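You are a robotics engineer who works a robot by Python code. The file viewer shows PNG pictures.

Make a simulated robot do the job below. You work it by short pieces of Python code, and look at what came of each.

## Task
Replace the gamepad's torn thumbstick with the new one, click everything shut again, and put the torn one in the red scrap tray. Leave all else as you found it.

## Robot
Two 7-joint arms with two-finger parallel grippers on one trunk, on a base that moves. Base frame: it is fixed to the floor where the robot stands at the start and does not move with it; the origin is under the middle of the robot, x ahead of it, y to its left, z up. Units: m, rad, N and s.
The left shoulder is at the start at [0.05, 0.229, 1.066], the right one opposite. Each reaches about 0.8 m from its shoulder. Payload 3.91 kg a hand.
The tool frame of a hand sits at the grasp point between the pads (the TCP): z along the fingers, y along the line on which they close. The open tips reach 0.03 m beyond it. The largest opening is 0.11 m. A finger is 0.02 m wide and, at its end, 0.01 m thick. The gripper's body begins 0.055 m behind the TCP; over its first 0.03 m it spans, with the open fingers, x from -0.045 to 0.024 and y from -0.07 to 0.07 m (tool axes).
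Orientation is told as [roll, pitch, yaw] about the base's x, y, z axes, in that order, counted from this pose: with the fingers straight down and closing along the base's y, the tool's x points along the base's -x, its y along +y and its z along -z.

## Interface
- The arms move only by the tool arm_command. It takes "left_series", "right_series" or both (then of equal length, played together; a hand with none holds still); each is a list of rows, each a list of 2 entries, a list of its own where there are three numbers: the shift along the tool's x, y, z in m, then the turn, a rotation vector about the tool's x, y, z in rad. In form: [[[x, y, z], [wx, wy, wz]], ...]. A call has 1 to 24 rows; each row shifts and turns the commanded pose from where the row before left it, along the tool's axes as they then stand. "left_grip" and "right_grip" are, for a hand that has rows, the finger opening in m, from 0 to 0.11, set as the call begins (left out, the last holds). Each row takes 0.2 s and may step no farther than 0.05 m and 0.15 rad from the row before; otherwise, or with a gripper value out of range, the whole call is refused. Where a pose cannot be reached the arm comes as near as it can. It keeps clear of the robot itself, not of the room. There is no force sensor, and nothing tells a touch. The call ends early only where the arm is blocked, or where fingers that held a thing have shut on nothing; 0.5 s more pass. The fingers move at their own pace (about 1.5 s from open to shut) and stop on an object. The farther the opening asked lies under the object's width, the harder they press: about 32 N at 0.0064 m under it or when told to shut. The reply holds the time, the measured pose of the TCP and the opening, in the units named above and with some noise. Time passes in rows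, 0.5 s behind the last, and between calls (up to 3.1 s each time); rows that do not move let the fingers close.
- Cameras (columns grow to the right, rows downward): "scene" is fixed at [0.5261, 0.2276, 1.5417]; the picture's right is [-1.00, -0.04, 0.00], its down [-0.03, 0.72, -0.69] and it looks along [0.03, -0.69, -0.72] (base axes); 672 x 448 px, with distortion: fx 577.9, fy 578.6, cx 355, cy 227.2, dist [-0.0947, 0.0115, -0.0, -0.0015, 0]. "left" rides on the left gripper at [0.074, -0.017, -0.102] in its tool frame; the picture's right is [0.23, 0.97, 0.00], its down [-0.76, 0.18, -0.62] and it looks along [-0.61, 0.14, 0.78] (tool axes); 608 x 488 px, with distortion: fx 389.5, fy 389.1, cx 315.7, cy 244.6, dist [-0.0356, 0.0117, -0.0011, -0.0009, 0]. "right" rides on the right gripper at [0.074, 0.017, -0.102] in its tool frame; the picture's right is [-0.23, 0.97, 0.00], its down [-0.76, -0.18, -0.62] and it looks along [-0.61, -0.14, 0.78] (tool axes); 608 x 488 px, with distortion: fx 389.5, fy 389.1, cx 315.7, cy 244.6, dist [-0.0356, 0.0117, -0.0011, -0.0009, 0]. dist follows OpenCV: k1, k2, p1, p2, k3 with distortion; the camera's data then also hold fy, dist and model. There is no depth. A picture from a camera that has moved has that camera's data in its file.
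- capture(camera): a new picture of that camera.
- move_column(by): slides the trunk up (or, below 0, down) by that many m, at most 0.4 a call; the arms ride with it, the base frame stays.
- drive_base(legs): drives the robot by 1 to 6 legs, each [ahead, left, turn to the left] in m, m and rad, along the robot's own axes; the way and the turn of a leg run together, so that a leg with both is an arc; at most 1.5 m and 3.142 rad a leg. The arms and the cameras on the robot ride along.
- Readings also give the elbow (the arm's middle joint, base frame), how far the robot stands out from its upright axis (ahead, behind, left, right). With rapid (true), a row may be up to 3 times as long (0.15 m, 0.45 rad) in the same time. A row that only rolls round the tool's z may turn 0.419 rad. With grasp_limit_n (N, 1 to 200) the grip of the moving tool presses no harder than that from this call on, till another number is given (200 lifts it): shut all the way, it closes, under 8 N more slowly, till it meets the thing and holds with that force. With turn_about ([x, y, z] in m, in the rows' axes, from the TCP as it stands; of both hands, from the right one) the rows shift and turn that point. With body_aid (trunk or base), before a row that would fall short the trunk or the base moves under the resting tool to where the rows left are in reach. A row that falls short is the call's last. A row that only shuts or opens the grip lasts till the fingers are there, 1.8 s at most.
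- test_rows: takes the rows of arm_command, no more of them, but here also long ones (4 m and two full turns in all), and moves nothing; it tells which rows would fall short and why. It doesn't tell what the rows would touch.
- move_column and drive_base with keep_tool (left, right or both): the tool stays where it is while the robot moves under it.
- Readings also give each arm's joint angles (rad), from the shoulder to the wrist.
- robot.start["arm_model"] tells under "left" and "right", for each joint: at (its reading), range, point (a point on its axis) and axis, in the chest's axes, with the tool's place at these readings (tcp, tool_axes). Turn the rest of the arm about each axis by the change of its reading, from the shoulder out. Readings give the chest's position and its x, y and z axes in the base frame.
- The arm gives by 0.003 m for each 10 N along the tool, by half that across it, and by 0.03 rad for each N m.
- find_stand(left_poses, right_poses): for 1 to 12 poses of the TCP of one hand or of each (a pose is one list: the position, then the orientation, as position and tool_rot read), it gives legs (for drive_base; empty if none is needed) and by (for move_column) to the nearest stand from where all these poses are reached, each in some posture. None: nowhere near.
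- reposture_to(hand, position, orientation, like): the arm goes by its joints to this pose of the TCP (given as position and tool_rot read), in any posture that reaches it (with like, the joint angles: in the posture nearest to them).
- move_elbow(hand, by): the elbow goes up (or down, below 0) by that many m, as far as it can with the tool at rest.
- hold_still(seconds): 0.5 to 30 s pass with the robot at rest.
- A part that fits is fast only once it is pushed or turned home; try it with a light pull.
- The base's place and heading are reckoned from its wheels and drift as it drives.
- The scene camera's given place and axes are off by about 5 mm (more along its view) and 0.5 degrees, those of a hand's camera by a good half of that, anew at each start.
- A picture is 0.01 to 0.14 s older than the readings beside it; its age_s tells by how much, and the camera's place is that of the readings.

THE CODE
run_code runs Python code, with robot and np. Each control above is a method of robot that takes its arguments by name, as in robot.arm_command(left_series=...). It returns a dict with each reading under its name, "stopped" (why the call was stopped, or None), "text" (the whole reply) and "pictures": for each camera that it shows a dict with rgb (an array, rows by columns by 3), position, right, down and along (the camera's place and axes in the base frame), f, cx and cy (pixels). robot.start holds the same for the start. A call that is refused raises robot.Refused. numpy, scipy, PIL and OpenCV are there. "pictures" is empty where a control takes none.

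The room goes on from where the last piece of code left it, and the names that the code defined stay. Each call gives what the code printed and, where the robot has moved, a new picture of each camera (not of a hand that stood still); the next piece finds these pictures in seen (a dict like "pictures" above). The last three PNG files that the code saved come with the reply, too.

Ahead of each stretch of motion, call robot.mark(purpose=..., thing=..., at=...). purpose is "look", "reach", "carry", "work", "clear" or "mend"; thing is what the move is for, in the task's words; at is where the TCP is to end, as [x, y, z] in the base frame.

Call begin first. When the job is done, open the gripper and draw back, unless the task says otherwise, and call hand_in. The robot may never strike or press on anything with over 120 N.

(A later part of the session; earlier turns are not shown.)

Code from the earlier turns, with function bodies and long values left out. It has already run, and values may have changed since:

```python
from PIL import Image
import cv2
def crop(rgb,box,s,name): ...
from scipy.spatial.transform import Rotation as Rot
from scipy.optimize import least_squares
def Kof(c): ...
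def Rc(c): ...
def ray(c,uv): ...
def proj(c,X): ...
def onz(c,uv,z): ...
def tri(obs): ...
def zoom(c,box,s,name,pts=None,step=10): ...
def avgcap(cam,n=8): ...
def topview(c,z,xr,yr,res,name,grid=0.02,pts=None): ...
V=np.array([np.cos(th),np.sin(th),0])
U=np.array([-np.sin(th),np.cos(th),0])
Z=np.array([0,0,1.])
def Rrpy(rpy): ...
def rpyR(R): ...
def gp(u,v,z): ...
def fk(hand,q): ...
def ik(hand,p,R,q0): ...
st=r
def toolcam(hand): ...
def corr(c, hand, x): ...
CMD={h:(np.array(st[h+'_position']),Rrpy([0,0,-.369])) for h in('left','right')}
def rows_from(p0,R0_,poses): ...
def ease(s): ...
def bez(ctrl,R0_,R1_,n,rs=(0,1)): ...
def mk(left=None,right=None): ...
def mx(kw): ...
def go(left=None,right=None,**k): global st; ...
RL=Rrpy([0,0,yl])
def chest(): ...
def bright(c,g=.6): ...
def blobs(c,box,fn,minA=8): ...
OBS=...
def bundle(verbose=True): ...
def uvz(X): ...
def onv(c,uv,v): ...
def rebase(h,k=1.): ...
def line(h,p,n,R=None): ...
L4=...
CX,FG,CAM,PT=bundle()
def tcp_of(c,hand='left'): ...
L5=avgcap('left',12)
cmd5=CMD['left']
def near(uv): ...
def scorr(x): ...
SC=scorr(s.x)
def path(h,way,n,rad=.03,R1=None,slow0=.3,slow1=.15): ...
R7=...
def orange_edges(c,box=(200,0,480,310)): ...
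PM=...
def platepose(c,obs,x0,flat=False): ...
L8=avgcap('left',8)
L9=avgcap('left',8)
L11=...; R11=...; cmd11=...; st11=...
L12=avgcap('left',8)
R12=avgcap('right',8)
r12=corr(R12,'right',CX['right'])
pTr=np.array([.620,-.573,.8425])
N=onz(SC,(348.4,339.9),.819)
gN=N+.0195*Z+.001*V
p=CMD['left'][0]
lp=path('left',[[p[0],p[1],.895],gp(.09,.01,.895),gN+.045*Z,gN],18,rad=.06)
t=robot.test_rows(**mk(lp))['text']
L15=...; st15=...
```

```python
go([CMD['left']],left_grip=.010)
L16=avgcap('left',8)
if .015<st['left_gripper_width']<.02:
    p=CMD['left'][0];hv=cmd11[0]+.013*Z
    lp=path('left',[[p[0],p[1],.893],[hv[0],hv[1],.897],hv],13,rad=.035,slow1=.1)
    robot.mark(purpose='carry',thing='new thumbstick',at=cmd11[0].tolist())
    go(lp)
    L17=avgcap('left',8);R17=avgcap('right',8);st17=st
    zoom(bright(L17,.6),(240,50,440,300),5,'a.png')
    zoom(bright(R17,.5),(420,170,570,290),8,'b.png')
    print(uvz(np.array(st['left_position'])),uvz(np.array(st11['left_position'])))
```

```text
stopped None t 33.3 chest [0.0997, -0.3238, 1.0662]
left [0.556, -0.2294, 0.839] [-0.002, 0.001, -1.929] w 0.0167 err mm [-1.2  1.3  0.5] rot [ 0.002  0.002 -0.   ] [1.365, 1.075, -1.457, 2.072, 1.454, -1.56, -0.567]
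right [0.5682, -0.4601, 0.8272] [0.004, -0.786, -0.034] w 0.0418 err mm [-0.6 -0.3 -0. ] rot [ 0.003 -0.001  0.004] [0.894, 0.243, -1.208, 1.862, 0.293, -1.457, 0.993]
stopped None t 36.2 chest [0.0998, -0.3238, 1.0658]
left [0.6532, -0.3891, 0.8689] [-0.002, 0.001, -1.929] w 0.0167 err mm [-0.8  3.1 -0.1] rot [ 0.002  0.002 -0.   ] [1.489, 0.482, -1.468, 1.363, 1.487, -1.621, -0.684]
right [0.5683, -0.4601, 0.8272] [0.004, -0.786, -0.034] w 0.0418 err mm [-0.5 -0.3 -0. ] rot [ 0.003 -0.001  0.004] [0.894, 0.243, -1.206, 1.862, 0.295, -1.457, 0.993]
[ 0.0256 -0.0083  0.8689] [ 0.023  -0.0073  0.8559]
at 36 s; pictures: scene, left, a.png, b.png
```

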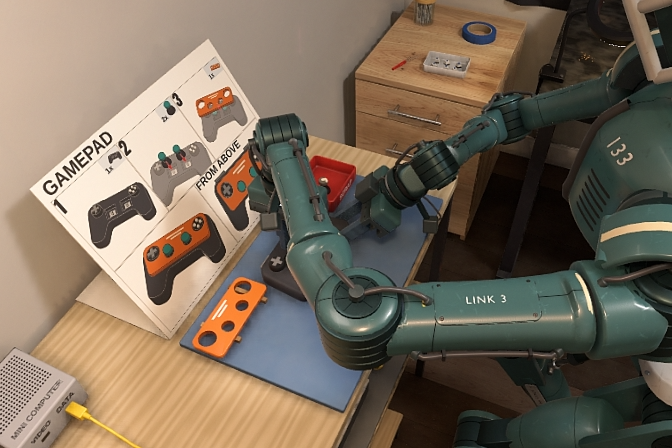

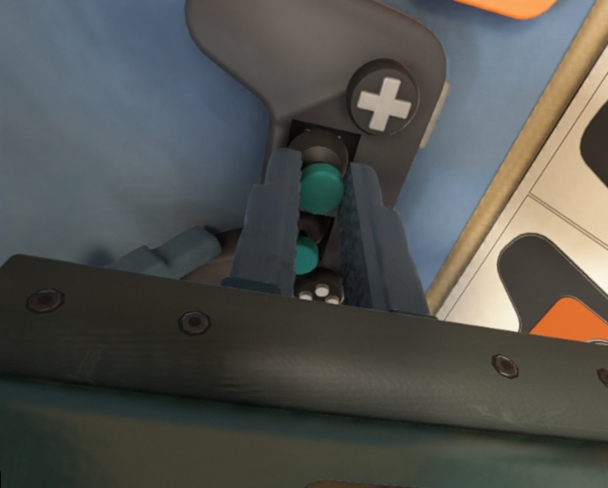

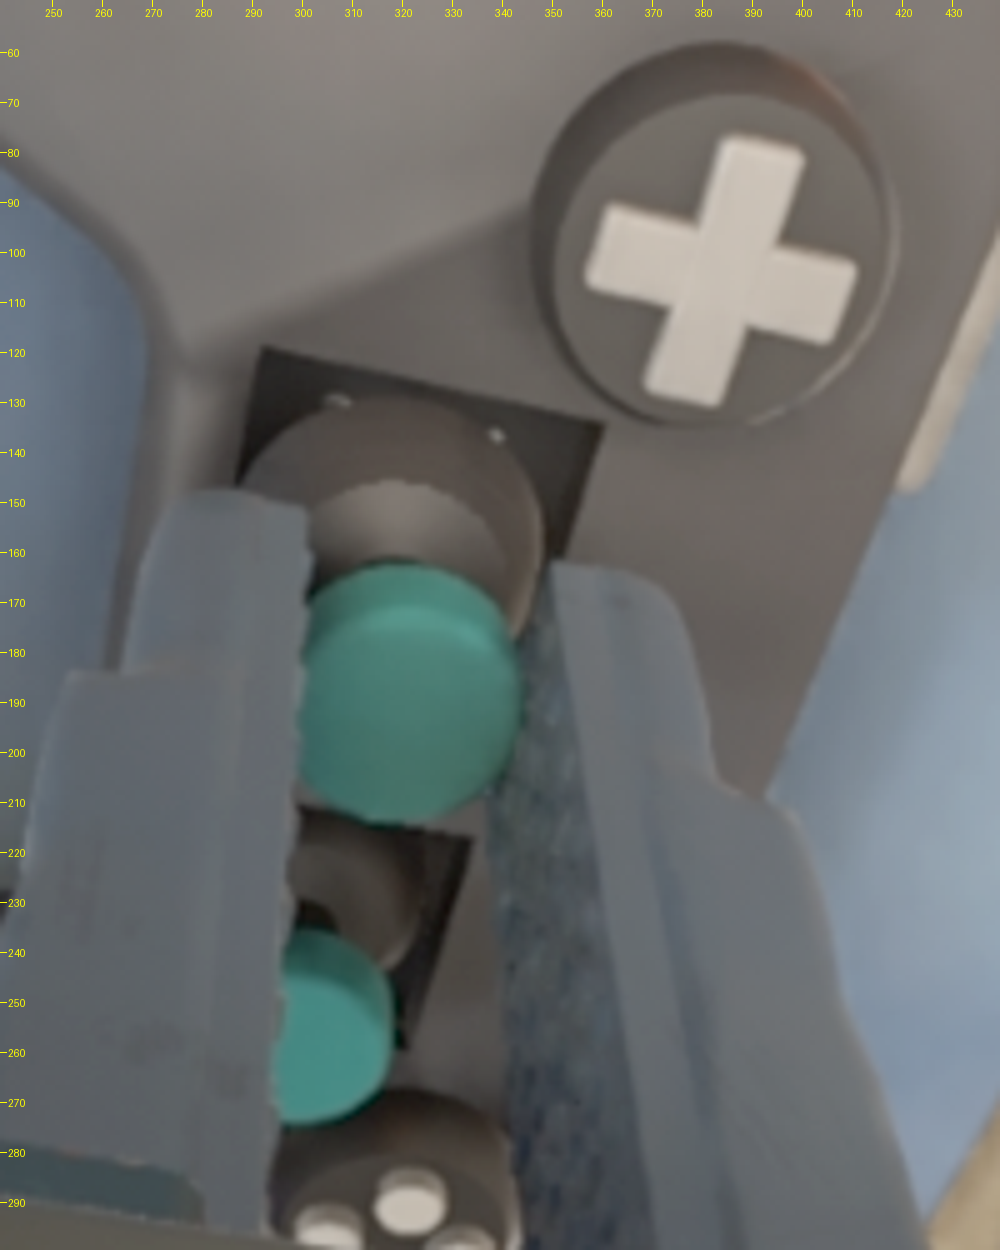

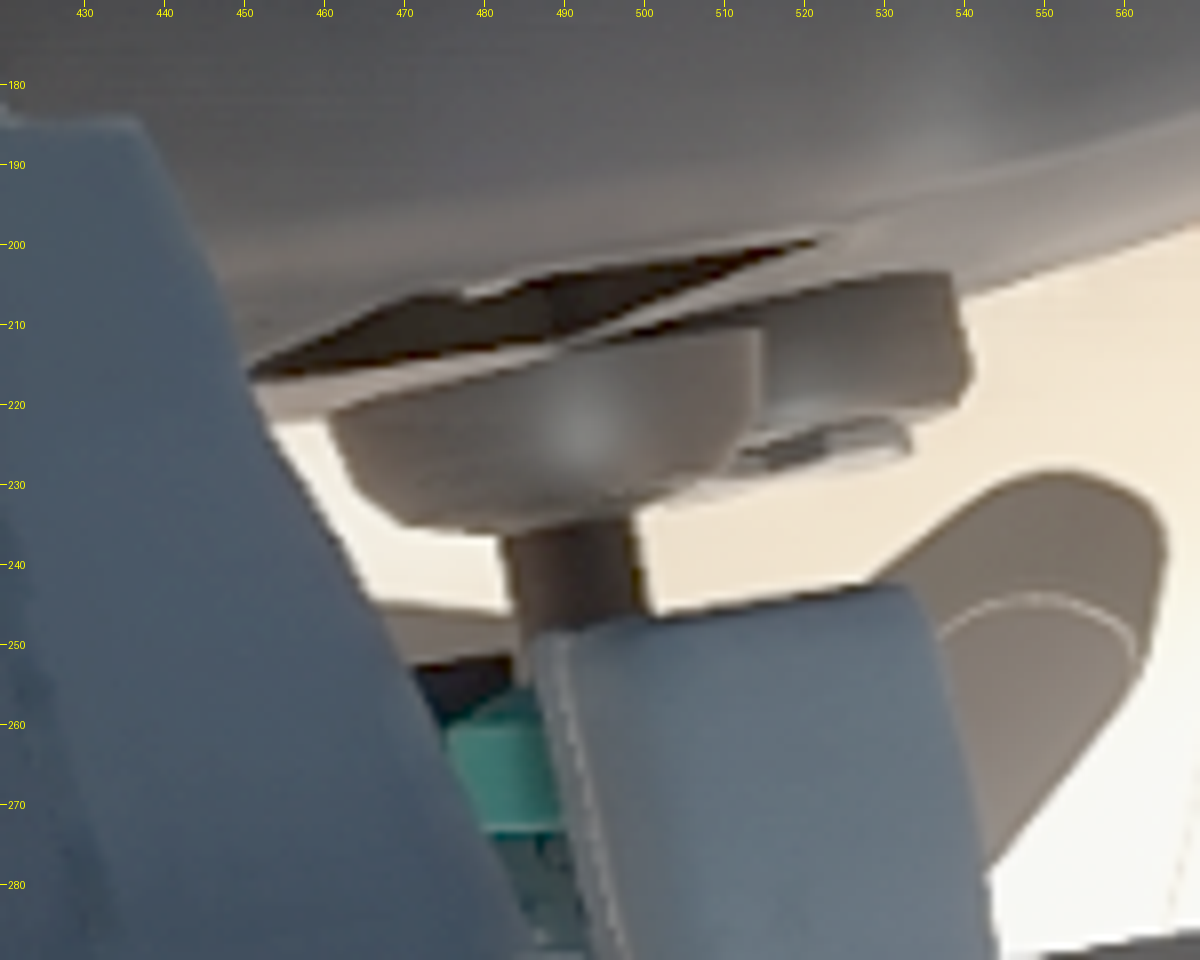

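```python
c17=corr(L17,'left',CX['left']);r17=corr(R17,'right',CX['right'])
def circ(c,pts,z,r=None):
    Q=np.array([uvz(onz(c,uv,z))[:2] for uv in pts])
    s=least_squares(lambda x:np.r_[np.linalg.norm(Q-x[:2],axis=1)-x[2],0 if r is None else 10*(x[2]-r)],np.r_[Q.mean(0),.012]);return s.x
c15=corr(L15,'left',CX['left'])
b15=circ(c15,[(321,128.6),(290.3,157),(351.8,158),(300,136.3),(343,137.3),(296,176)],.7935);print(b15)
zb=st17['left_position'][2]-(st15['left_position'][2]-.7935)
b=circ(c17,[(318,128.7),(348.3,158),(340,138),(297,136),(288,146.5),(344,173)],zb,b15[2]);print(zb,b)
A=uvz(onz(c17,(291.6,118.8),.819));B_=uvz(onz(c17,(360.7,134.2),.819));pc=(A+B_)/2-[.01425,0,0];print(A,B_,pc,'offset',b[:2]-pc[:2])
A=uvz(onz(c17,(304,128.3),.81));B_=uvz(onz(c17,(341,136),.81));print('module',A,B_,(A+B_)/2-[np.linalg.norm(A-B_)/2,0,0])
dv=b[1]-pc[1]
print(uvz(onv(r17,(487.5,215.7),-.0084+dv)),uvz(onv(r17,(490.3,235),-.0084+dv)),uvz(onv(r17,(480.5,205.7),-.0084)),uvz(onv(corr(R7,'right',CX['right']),(482.6,220),-.0084)))
```

```text
[ 0.1415 -0.1544  0.0128]
0.8236 [ 0.0265 -0.0094  0.0128]
[ 0.039  -0.0227  0.819 ] [0.039  0.0059 0.819 ] [ 0.0247 -0.0084  0.819 ] offset [ 0.0018 -0.001 ]
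module [ 0.0327 -0.0166  0.81  ] [ 0.0329 -0.0003  0.81  ] [ 0.0246 -0.0084  0.81  ]
[ 0.0264 -0.0094  0.8226] [ 0.0256 -0.0094  0.8326] [ 0.0244 -0.0084  0.8168] [ 0.024  -0.0084  0.8244]
at 36 s; pictures: none, as the robot has not moved
```

```python
go(line('left',CMD['left'][0]-.0020*U+.001*V-.004*Z,2))
L18=avgcap('left',8);R18=avgcap('right',8);st18=st
def track(a,b,uv,w=9,s=14,guess=(0,0)):
    k=8;g=lambda c:cv2.cvtColor(c['rgb'],cv2.COLOR_RGB2GRAY).astype(np.float32)
    T=cv2.resize(cv2.getRectSubPix(g(a),(2*w+1,2*w+1),tuple(map(float,uv))),None,fx=k,fy=k,interpolation=cv2.INTER_CUBIC)
    c=(float(uv[0]+guess[0]),float(uv[1]+guess[1]))
    I=cv2.resize(cv2.getRectSubPix(g(b),(2*(w+s)+1,)*2,c),None,fx=k,fy=k,interpolation=cv2.INTER_CUBIC)
    m=cv2.matchTemplate(I,T,cv2.TM_CCOEFF_NORMED);_,q,_,l=cv2.minMaxLoc(m)
    return np.array(c)+np.array(l)/k-s,round(q,3)
DOME=[(318,128.7),(348.3,158),(340,138),(297,136),(288,146.5),(344,173)]
def stickoff(L,s):
    c=corr(L,'left',CX['left']);zb=s['left_position'][2]-(st15['left_position'][2]-.7935)
    b=circ(c,DOME,zb,b15[2]);a1,q1=track(L17,L,(291.6,118.8),6);a2,q2=track(L17,L,(360.7,134.2),5)
    pc=(uvz(onz(c,a1,.819))+uvz(onz(c,a2,.819)))/2-[.01425,0,0];print(a1,q1,a2,q2,'zb',zb,'offset',b[:2]-pc[:2]);return b[:2]-pc[:2]
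o=stickoff(L18,st)
zoom(bright(R18,.5),(420,170,570,290),8,'b.png')
```

```text
stopped None t 37.0 chest [0.0997, -0.3238, 1.0658]
left [0.6548, -0.3903, 0.8642] [-0.002, 0.001, -1.929] w 0.0167 err mm [ 0.6  4.1 -0.8] rot [ 0.002  0.002 -0.   ] [1.484, 0.473, -1.47, 1.353, 1.482, -1.616, -0.686]
right [0.5683, -0.4601, 0.8272] [0.004, -0.786, -0.034] w 0.0418 err mm [-0.5 -0.3 -0. ] rot [ 0.003 -0.001  0.004] [0.894, 0.243, -1.206, 1.862, 0.295, -1.457, 0.993]
[288.85  116.925] 0.996 [360.075 132.825] 0.993 zb 0.8189 offset [-0.0005  0.0004]
at 37 s; pictures: scene, left, b.png
```

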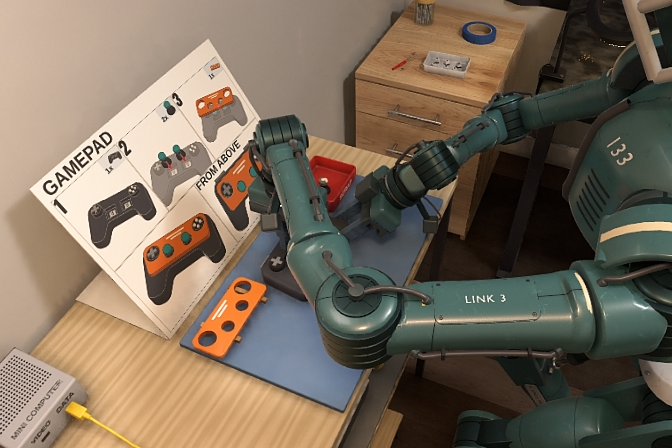

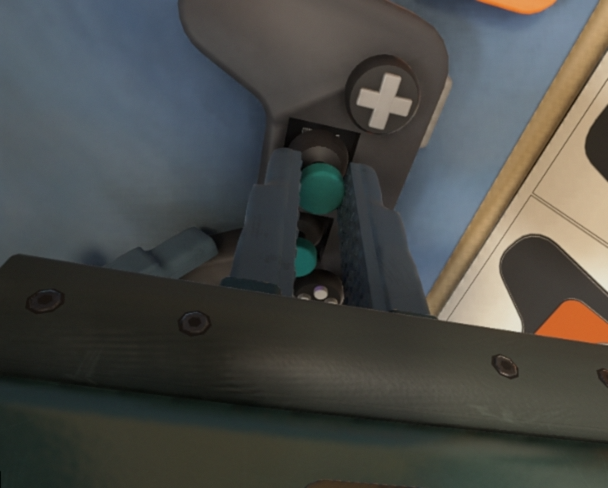

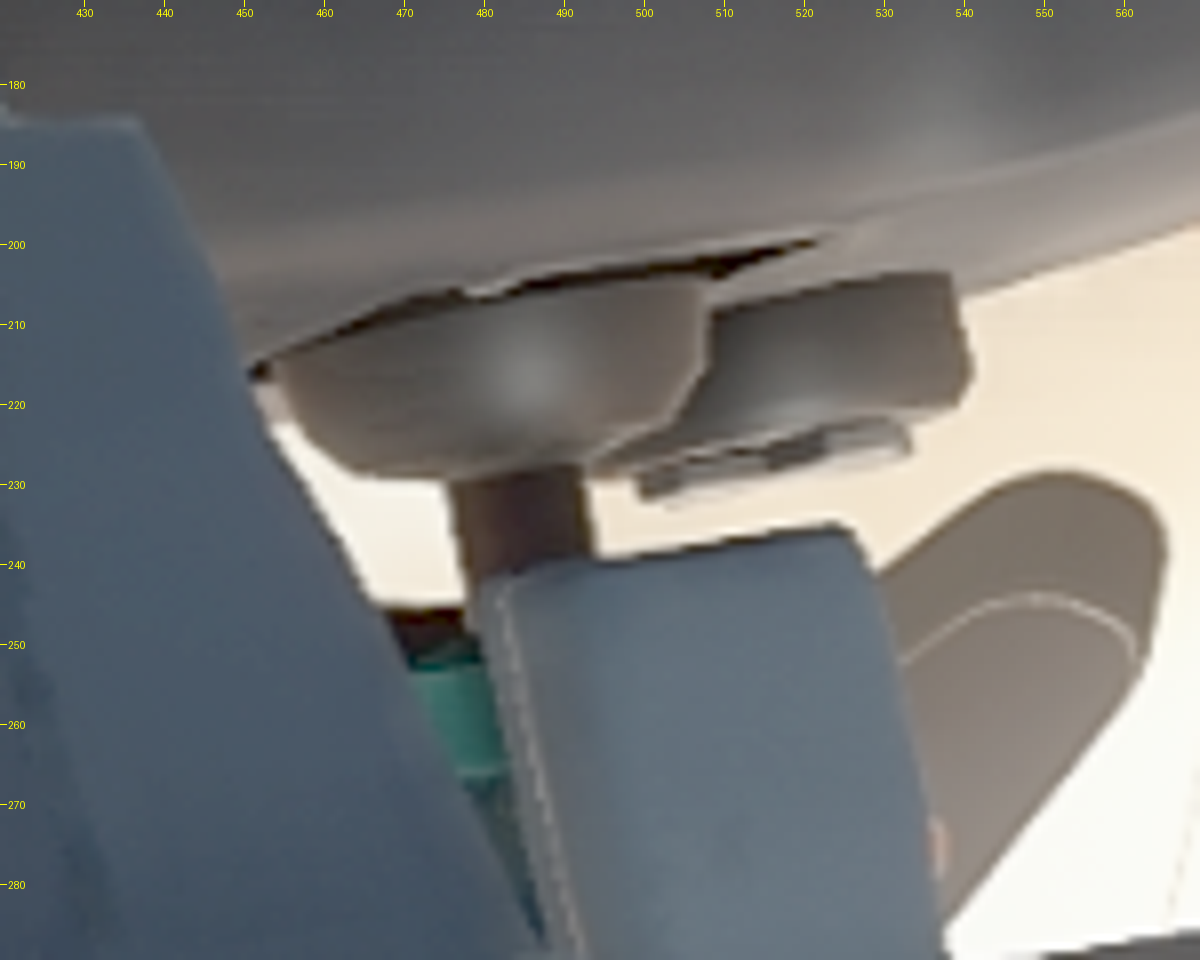

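```python
p=CMD['left'][0]+.0003*U-.0002*V
robot.mark(purpose='work',thing='new thumbstick',at=[.6535,-.391,.8556])
go([(p-dz*Z,RL) for dz in(.002,.004,.006,.008,.010,.012,.0135)])
L19=avgcap('left',8);R19=avgcap('right',8);st19=st
def side(cs,box,s,name,g=.5):
    ims=[]
    for c in cs: zoom(bright(c,g),box,s,'t.jpg');ims.append(np.array(Image.open('t.jpg')))
    Image.fromarray(np.hstack(ims)).save(name)
side([R11,R19],(445,185,545,275),7,'b.png');side([L11,L19],(270,100,400,240),5,'a.png',.6)
```

```text
stopped None t 38.8 chest [0.0992, -0.3235, 1.0659]
left [0.652, -0.3923, 0.8556] [-0.001, 0.005, -1.927] w 0.0167 err mm [-2.1  1.8  4.1] rot [ 0.005 -0.001  0.002] [1.468, 0.469, -1.475, 1.349, 1.468, -1.604, -0.686]
right [0.5681, -0.4602, 0.8272] [0.004, -0.786, -0.034] w 0.0418 err mm [-0.7 -0.4 -0. ] rot [ 0.003 -0.001  0.004] [0.894, 0.243, -1.206, 1.862, 0.295, -1.456, 0.993]
at 39 s; pictures: scene, left, b.png, a.png
```

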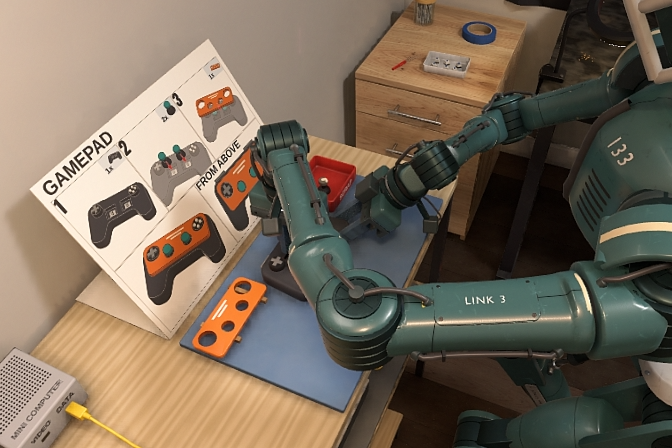

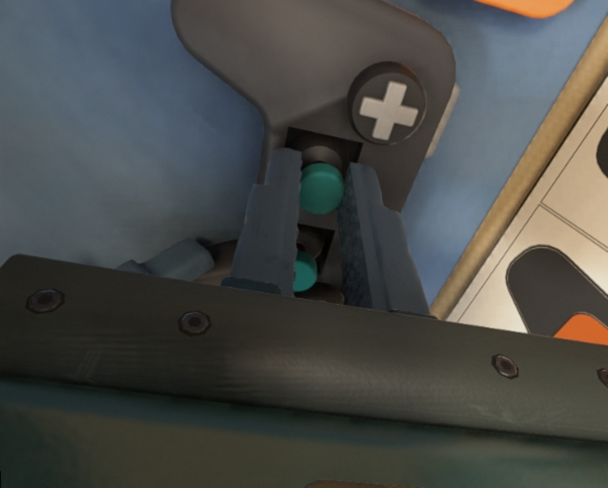

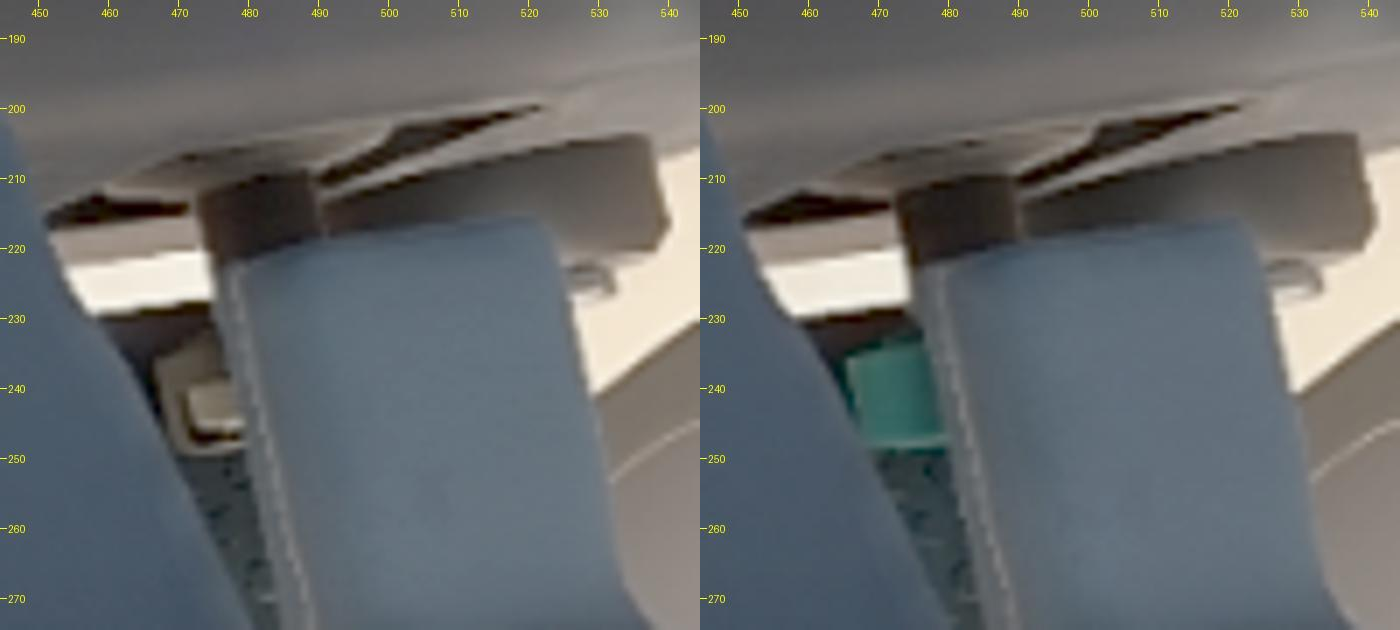

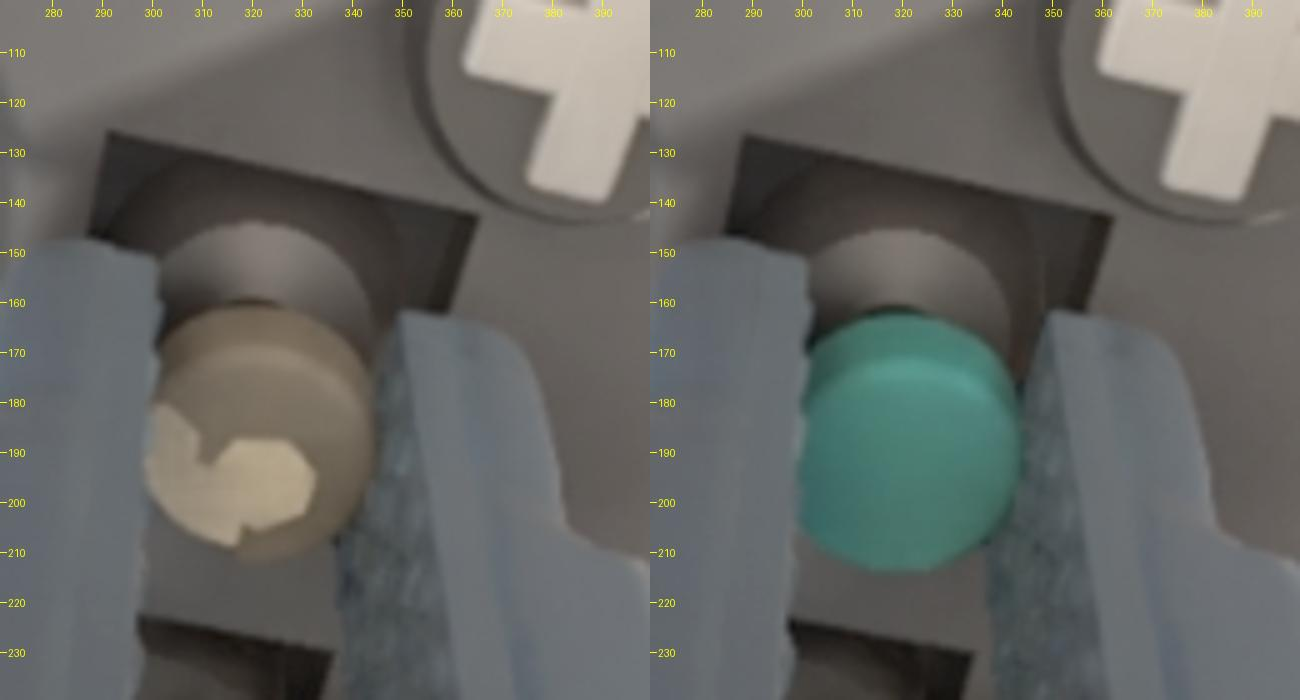

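```python
p=CMD['left'][0].copy()
go([(np.array([p[0],p[1],z]),RL) for z in(.8495,.8485,.8485)]+[(np.array([p[0]-.001,p[1]+.0005,z]),RL) for z in(.853,.856,.8576)])
L20=avgcap('left',8);R20=avgcap('right',8);st20=st
side([R11,R19,R20],(445,190,530,260),6,'b.png')
for c in (R19,R20): print(track(R11,c,(480,209),5,5),track(R11,c,(497,206),4,5),track(R11,c,(535,206),5,5),track(R11,c,(521,217),4,6))
```

```text
stopped None t 40.2 chest [0.1004, -0.324, 1.0659]
left [0.6531, -0.3928, 0.856] [0.001, 0.003, -1.926] w 0.0166 err mm [-0.   0.8 -1.6] rot [ 0.002 -0.002  0.003] [1.466, 0.473, -1.471, 1.358, 1.468, -1.604, -0.681]
right [0.566, -0.4605, 0.8267] [0.006, -0.786, -0.037] w 0.0418 err mm [-2.8 -0.7 -0.5] rot [ 0.004 -0.001  0.002] [0.894, 0.244, -1.206, 1.866, 0.295, -1.459, 0.995]
(array([479.75 , 208.875]), 0.973) (array([497.75, 205.75]), 0.962) (array([536. , 205.5]), 0.994) (array([521.375, 217.   ]), 0.981)
(array([479.75 , 208.875]), 0.982) (array([497.625, 205.75 ]), 0.97) (array([536.125, 205.5  ]), 0.995) (array([522.   , 216.875]), 0.988)
at 40 s; pictures: scene, b.png
```

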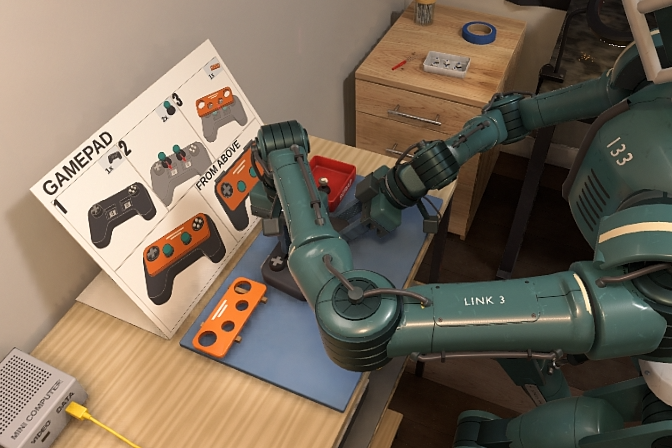

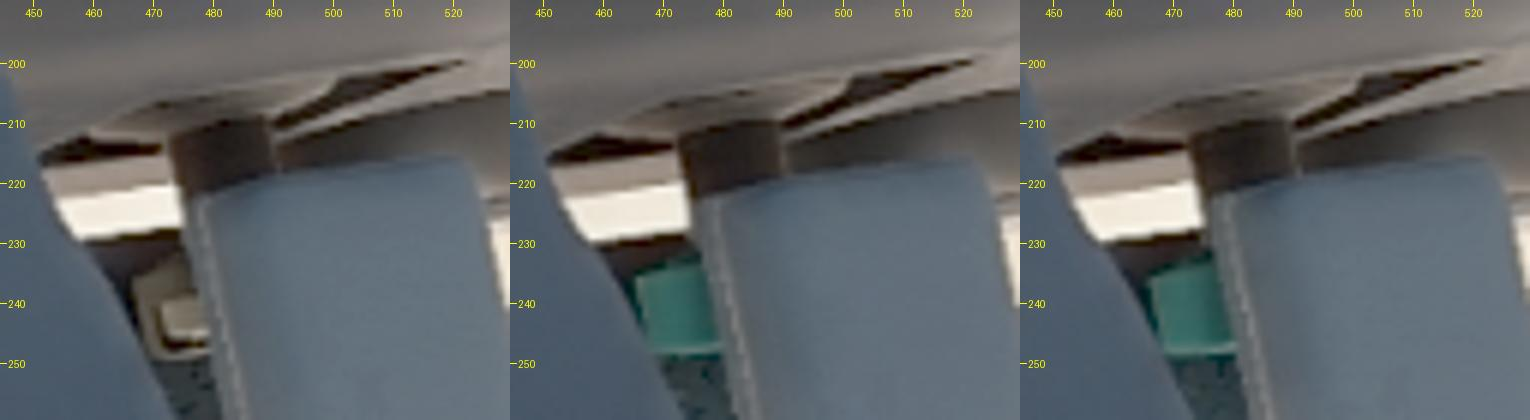

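```python
F7={'Ll':(385.7,144.6),'Lr':(355.2,241.6),'Sl':(363.2,162.4),'Sr':(345.9,221.7)}
ob={k:track(L8,L9,uv,7,8)[0] for k,uv in F7.items()};print(ob)
sh=np.mean([ob[k]-F7[k] for k in F7],0);ob['hl']=np.array((307.8,123.2))+sh;ob['hr']=np.array((285.1,230))+sh
xp=platepose(corr(L9,'left',CX['left']),ob,[.16,.036,.807])
gP=gp(xp[0]-.001,xp[1]+.001,.8322);p=CMD['left'][0];RP_=Rot.from_rotvec(xp[5]*Z).as_matrix()@RL
if abs(xp[0]-.163)<.004 and abs(xp[1]-.036)<.004:
    robot.mark(purpose='clear',thing='new thumbstick',at=[p[0],p[1],.885])
    go([CMD['left']],left_grip=.03)
    R21=avgcap('right',8);L21=avgcap('left',8)
    robot.mark(purpose='reach',thing='gamepad faceplate',at=gP.tolist())
    go(path('left',[[p[0],p[1],.888],gP+.045*Z,gP],12,R1=RP_),left_grip=.072)
    L22=avgcap('left',8);R22=avgcap('right',8);S22=avgcap('scene');st22=st
    zoom(bright(L22,.8),(200,0,470,310),4.5,'a.png')
    side([R7,R22],(445,185,545,275),7,'b.png')
```

```text
{'Ll': array([386.575, 145.1  ]), 'Lr': array([355.7  , 243.475]), 'Sl': array([363.7  , 163.275]), 'Sr': array([346.275, 223.2  ])}
plate uvz [0.1608 0.0366 0.8067] rot u,v,z [-0.0095 -0.0117 -0.0055] [ 0.   0.1 -0.3 -0.3  0.4 -0.7 -0.2 -0.   0.2  0.5 -0.3  0.5 -0.5 -0. ]
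stopped None t 40.8 chest [0.1003, -0.3239, 1.0661]
left [0.6528, -0.3937, 0.8569] [0.001, 0.003, -1.926] w 0.0292 err mm [-0.3 -0.1 -0.7] rot [ 0.002 -0.002  0.003] [1.468, 0.469, -1.47, 1.354, 1.468, -1.606, -0.681]
right [0.5662, -0.4603, 0.8267] [0.004, -0.788, -0.035] w 0.0418 err mm [-2.6 -0.5 -0.5] rot [ 0.003 -0.003  0.003] [0.894, 0.243, -1.206, 1.864, 0.293, -1.457, 0.993]
stopped None t 43.5 chest [0.0995, -0.3236, 1.063]
left [0.743, -0.2785, 0.831] [-0.003, 0.003, -1.937] w 0.0723 err mm [-0.2  0.9 -1.2] rot [ 0.004  0.002 -0.003] [1.438, 0.627, -1.47, 1.117, 1.464, -1.548, -1.082]
right [0.5662, -0.4602, 0.8267] [0.004, -0.788, -0.035] w 0.0418 err mm [-2.6 -0.4 -0.5] rot [ 0.003 -0.003  0.003] [0.897, 0.243, -1.204, 1.868, 0.298, -1.463, 0.993]
at 44 s; pictures: scene, left, a.png, b.png
```

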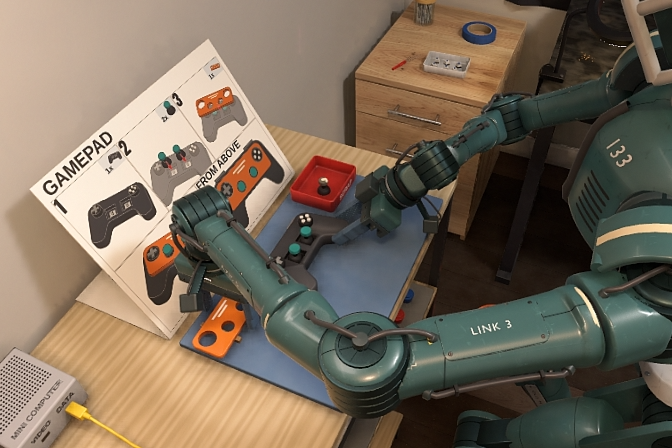

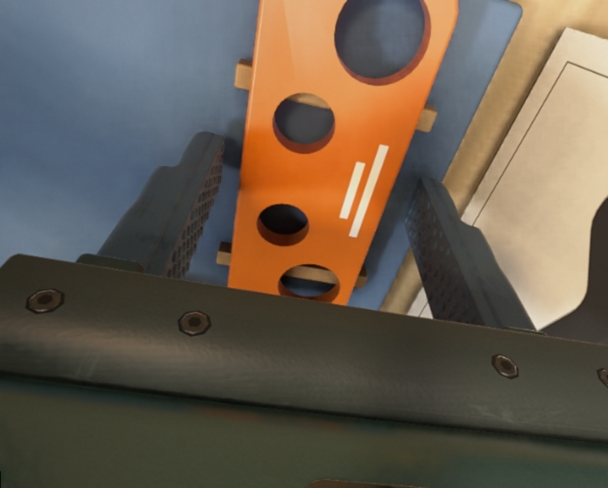

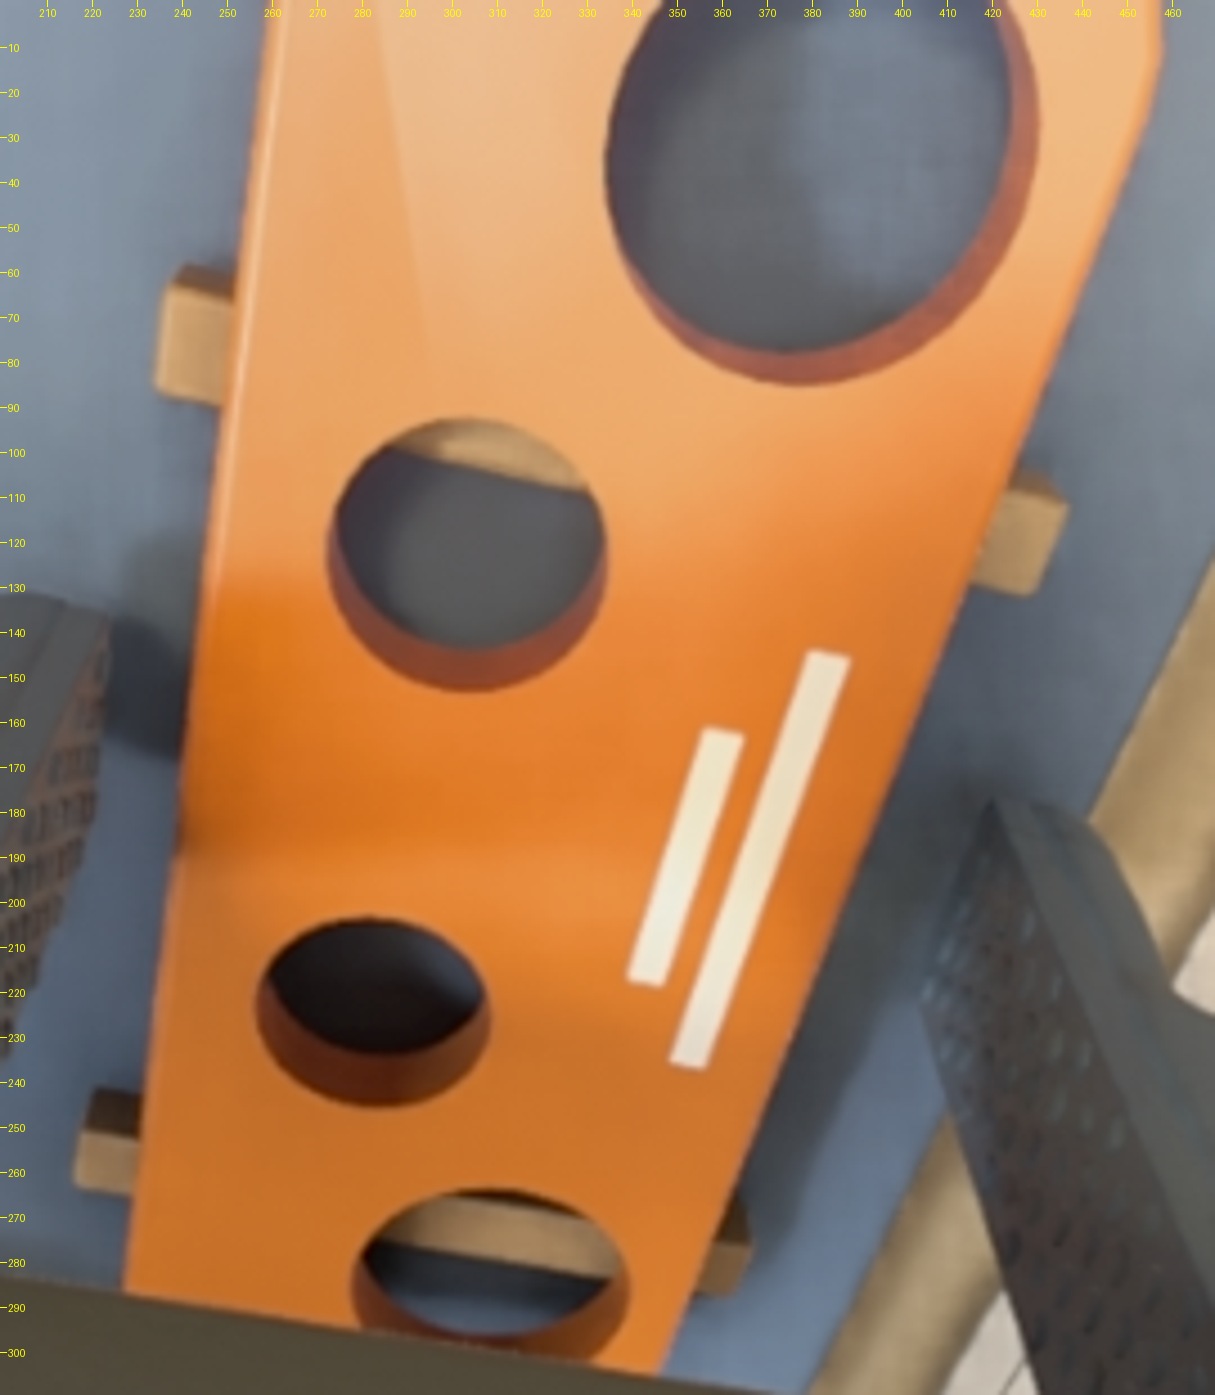

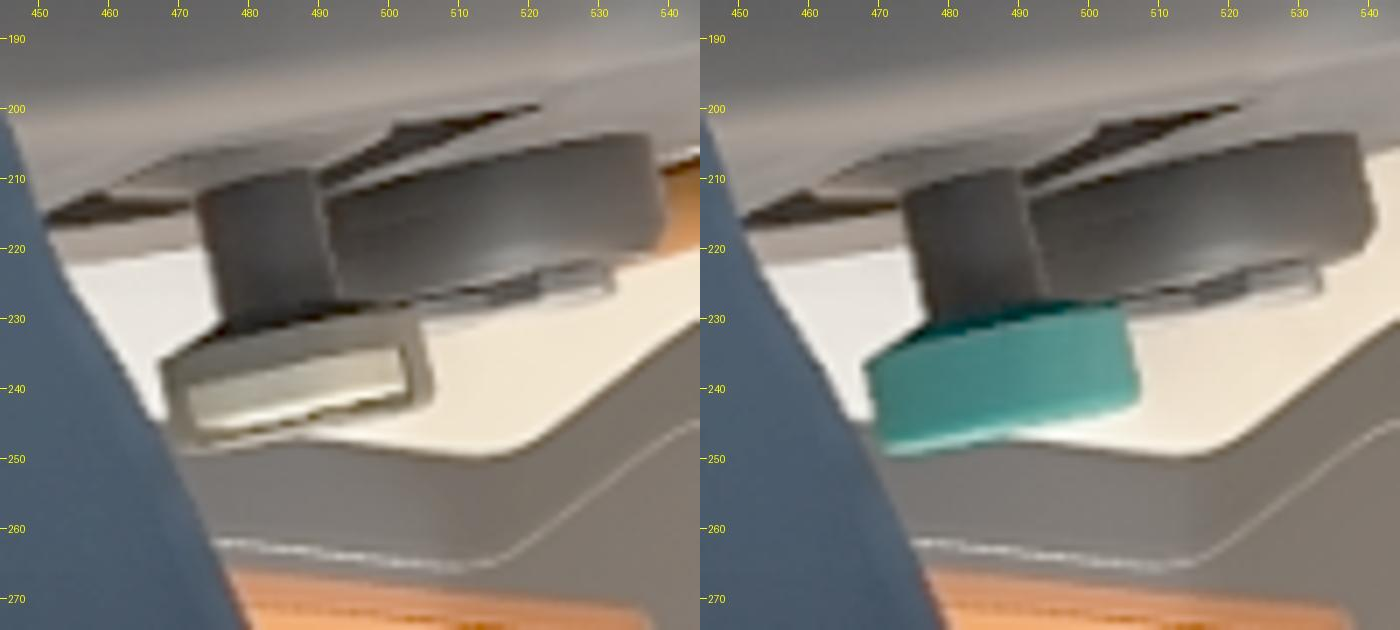

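```python
F4={k:OBS[k]['L4'] for k in('Ll','Lr','Sl','Sr')}
o5={k:track(L4,L5,uv,7,8)[0] for k,uv in F4.items()};sh=np.mean([o5[k]-F4[k] for k in F4],0);print(o5,sh)
o22={k:track(L4,L22,uv,7,9)[0] for k,uv in F4.items()};print(o22)
def intool(L,ob,x0):
    c=corr(L,'left',CX['left']);M=np.array([PM[k] for k in ob])@np.array([U,V,Z]);uv=np.array(list(ob.values()))
    s=least_squares(lambda x:(proj(c,Rot.from_rotvec(x[3]*Z).apply(M)+gp(*x[:3]))-uv).ravel(),np.r_[x0,0],x_scale=.001)
    p,R=tcp_of(c);print(s.x,s.fun.round(1),'rel',s.x[:3]-uvz(p),'yaw rel',s.x[3]-Rot.from_matrix(R@RL.T).as_rotvec()[2]);return s.x[:3]-uvz(p)
a=intool(L5,o5,[0,0,.827]);b=intool(L22,o22,[.16,.036,.807])
b2=intool(L22,dict(o22,hl=(303.3,123.3),hr=(282.3,225)),[.16,.036,.807])
def edges(L,row):
    a=L['rgb'][row].astype(float);m=np.where((a[:,0]-a[:,2]>60)&(a[:,0]>1.45*a[:,1]))[0];m=m[(m>200)&(m<470)];return m.min(),m.max()
for row in (20,100,140,260,280): print(row,edges(L4,row),edges(L22,row))
```

```text
{'Ll': array([386.5, 148.8]), 'Lr': array([353.55, 237.95]), 'Sl': array([363.275, 165.25 ]), 'Sr': array([344.625, 219.95 ])} [0.3125 0.9375]
{'Ll': array([384. , 144.8]), 'Lr': array([352.3, 236.2]), 'Sl': array([360.65 , 161.875]), 'Sr': array([342.875, 218.075])}
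[ 0.0015  0.0009  0.8264 -0.0026] [-0.1  0.1 -0.  -0.1  0.1 -0.2  0.   0.2] rel [-0.0003 -0.     -0.0249] yaw rel -0.00462874612930942
[0.1616 0.0368 0.8079 0.0014] [-0.1  0.1 -0.   0.   0.1 -0.2  0.   0.1] rel [ 0.0013 -0.0016 -0.0235] yaw rel 0.009679214676069544
[ 0.1624  0.0365  0.8089 -0.0049] [ 0.4 -0.5 -0.5  0.1  0.3 -0.8 -0.4 -0.1  0.2  1.  -0.1  0.3] rel [ 0.002  -0.0019 -0.0226] yaw rel 0.0033850403308913497
20 (np.int64(266), np.int64(461)) (np.int64(259), np.int64(455))
100 (np.int64(255), np.int64(430)) (np.int64(249), np.int64(426))
140 (np.int64(250), np.int64(413)) (np.int64(243), np.int64(410))
260 (np.int64(233), np.int64(364)) (np.int64(229), np.int64(364))
280 (np.int64(230), np.int64(355)) (np.int64(228), np.int64(357))
at 44 s; pictures: none, as the robot has not moved
```

```python
go([(CMD['left'][0]+.0023*Z-.0017*V+.0015*U,RP_)]*4,left_grip=.045)
L23=avgcap('left',8);st23=st
o23={k:track(L4,L23,uv,7,9)[0] for k,uv in F4.items()};b=intool(L23,o23,[.16,.036,.807])
if .053<st['left_gripper_width']<.057 and -.027<b[2]<-.024:
    p=CMD['left'][0];d=a-b;seat=cmd5[0]+d[0]*U+d[1]*V+d[2]*Z-.001*U;hv=seat+.0225*Z
    lp=path('left',[[p[0],p[1],.886],[hv[0],hv[1],.892],hv],13,rad=.022,R1=RL,slow1=.1);print([uvz(q).round(3).tolist() for q,_ in lp])
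    robot.mark(purpose='carry',thing='gamepad faceplate',at=seat.tolist())
    go(lp)
    L24=avgcap('left',8);R24=avgcap('right',8);st24=st
    zoom(bright(L24,.7),(200,0,470,310),4.5,'a.png')
    zoom(bright(R24,.5),(280,170,608,310),4.5,'b.png')
```

```text
stopped None t 44.4 chest [0.0995, -0.3236, 1.0629]
left [0.7428, -0.2765, 0.8344] [-0.003, 0.003, -1.937] w 0.055 err mm [ 0.7  0.9 -0.1] rot [ 0.004  0.002 -0.003] [1.442, 0.639, -1.468, 1.131, 1.466, -1.555, -1.08]
right [0.5662, -0.4602, 0.8267] [0.004, -0.788, -0.035] w 0.0418 err mm [-2.6 -0.4 -0.5] rot [ 0.003 -0.003  0.003] [0.897, 0.243, -1.204, 1.868, 0.298, -1.463, 0.993]
[0.1623 0.0355 0.808  0.0033] [-0.1  0.1 -0.   0.   0.1 -0.3  0.   0.1] rel [ 0.0002 -0.     -0.0261] yaw rel 0.009662952832421351
[[0.161, 0.036, 0.842], [0.161, 0.036, 0.852], [0.161, 0.036, 0.866], [0.153, 0.034, 0.883], [0.13, 0.029, 0.887], [0.103, 0.024, 0.888], [0.074, 0.018, 0.889], [0.047, 0.012, 0.89], [0.025, 0.007, 0.891], [0.008, 0.004, 0.89], [0.001, 0.002, 0.883], [0.001, 0.002, 0.877], [0.001, 0.002, 0.874]]
stopped None t 47.4 chest [0.1007, -0.3239, 1.0655]
left [0.6523, -0.4134, 0.8729] [0.001, -0.003, -1.926] w 0.055 err mm [-2.   2.7 -1.1] rot [-0.003  0.     0.003] [1.501, 0.407, -1.463, 1.292, 1.489, -1.627, -0.681]
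right [0.5663, -0.4601, 0.8267] [0.004, -0.788, -0.035] w 0.0418 err mm [-2.5 -0.3 -0.5] rot [ 0.003 -0.003  0.003] [0.895, 0.243, -1.206, 1.864, 0.295, -1.459, 0.993]
at 47 s; pictures: scene, left, a.png, b.png
```

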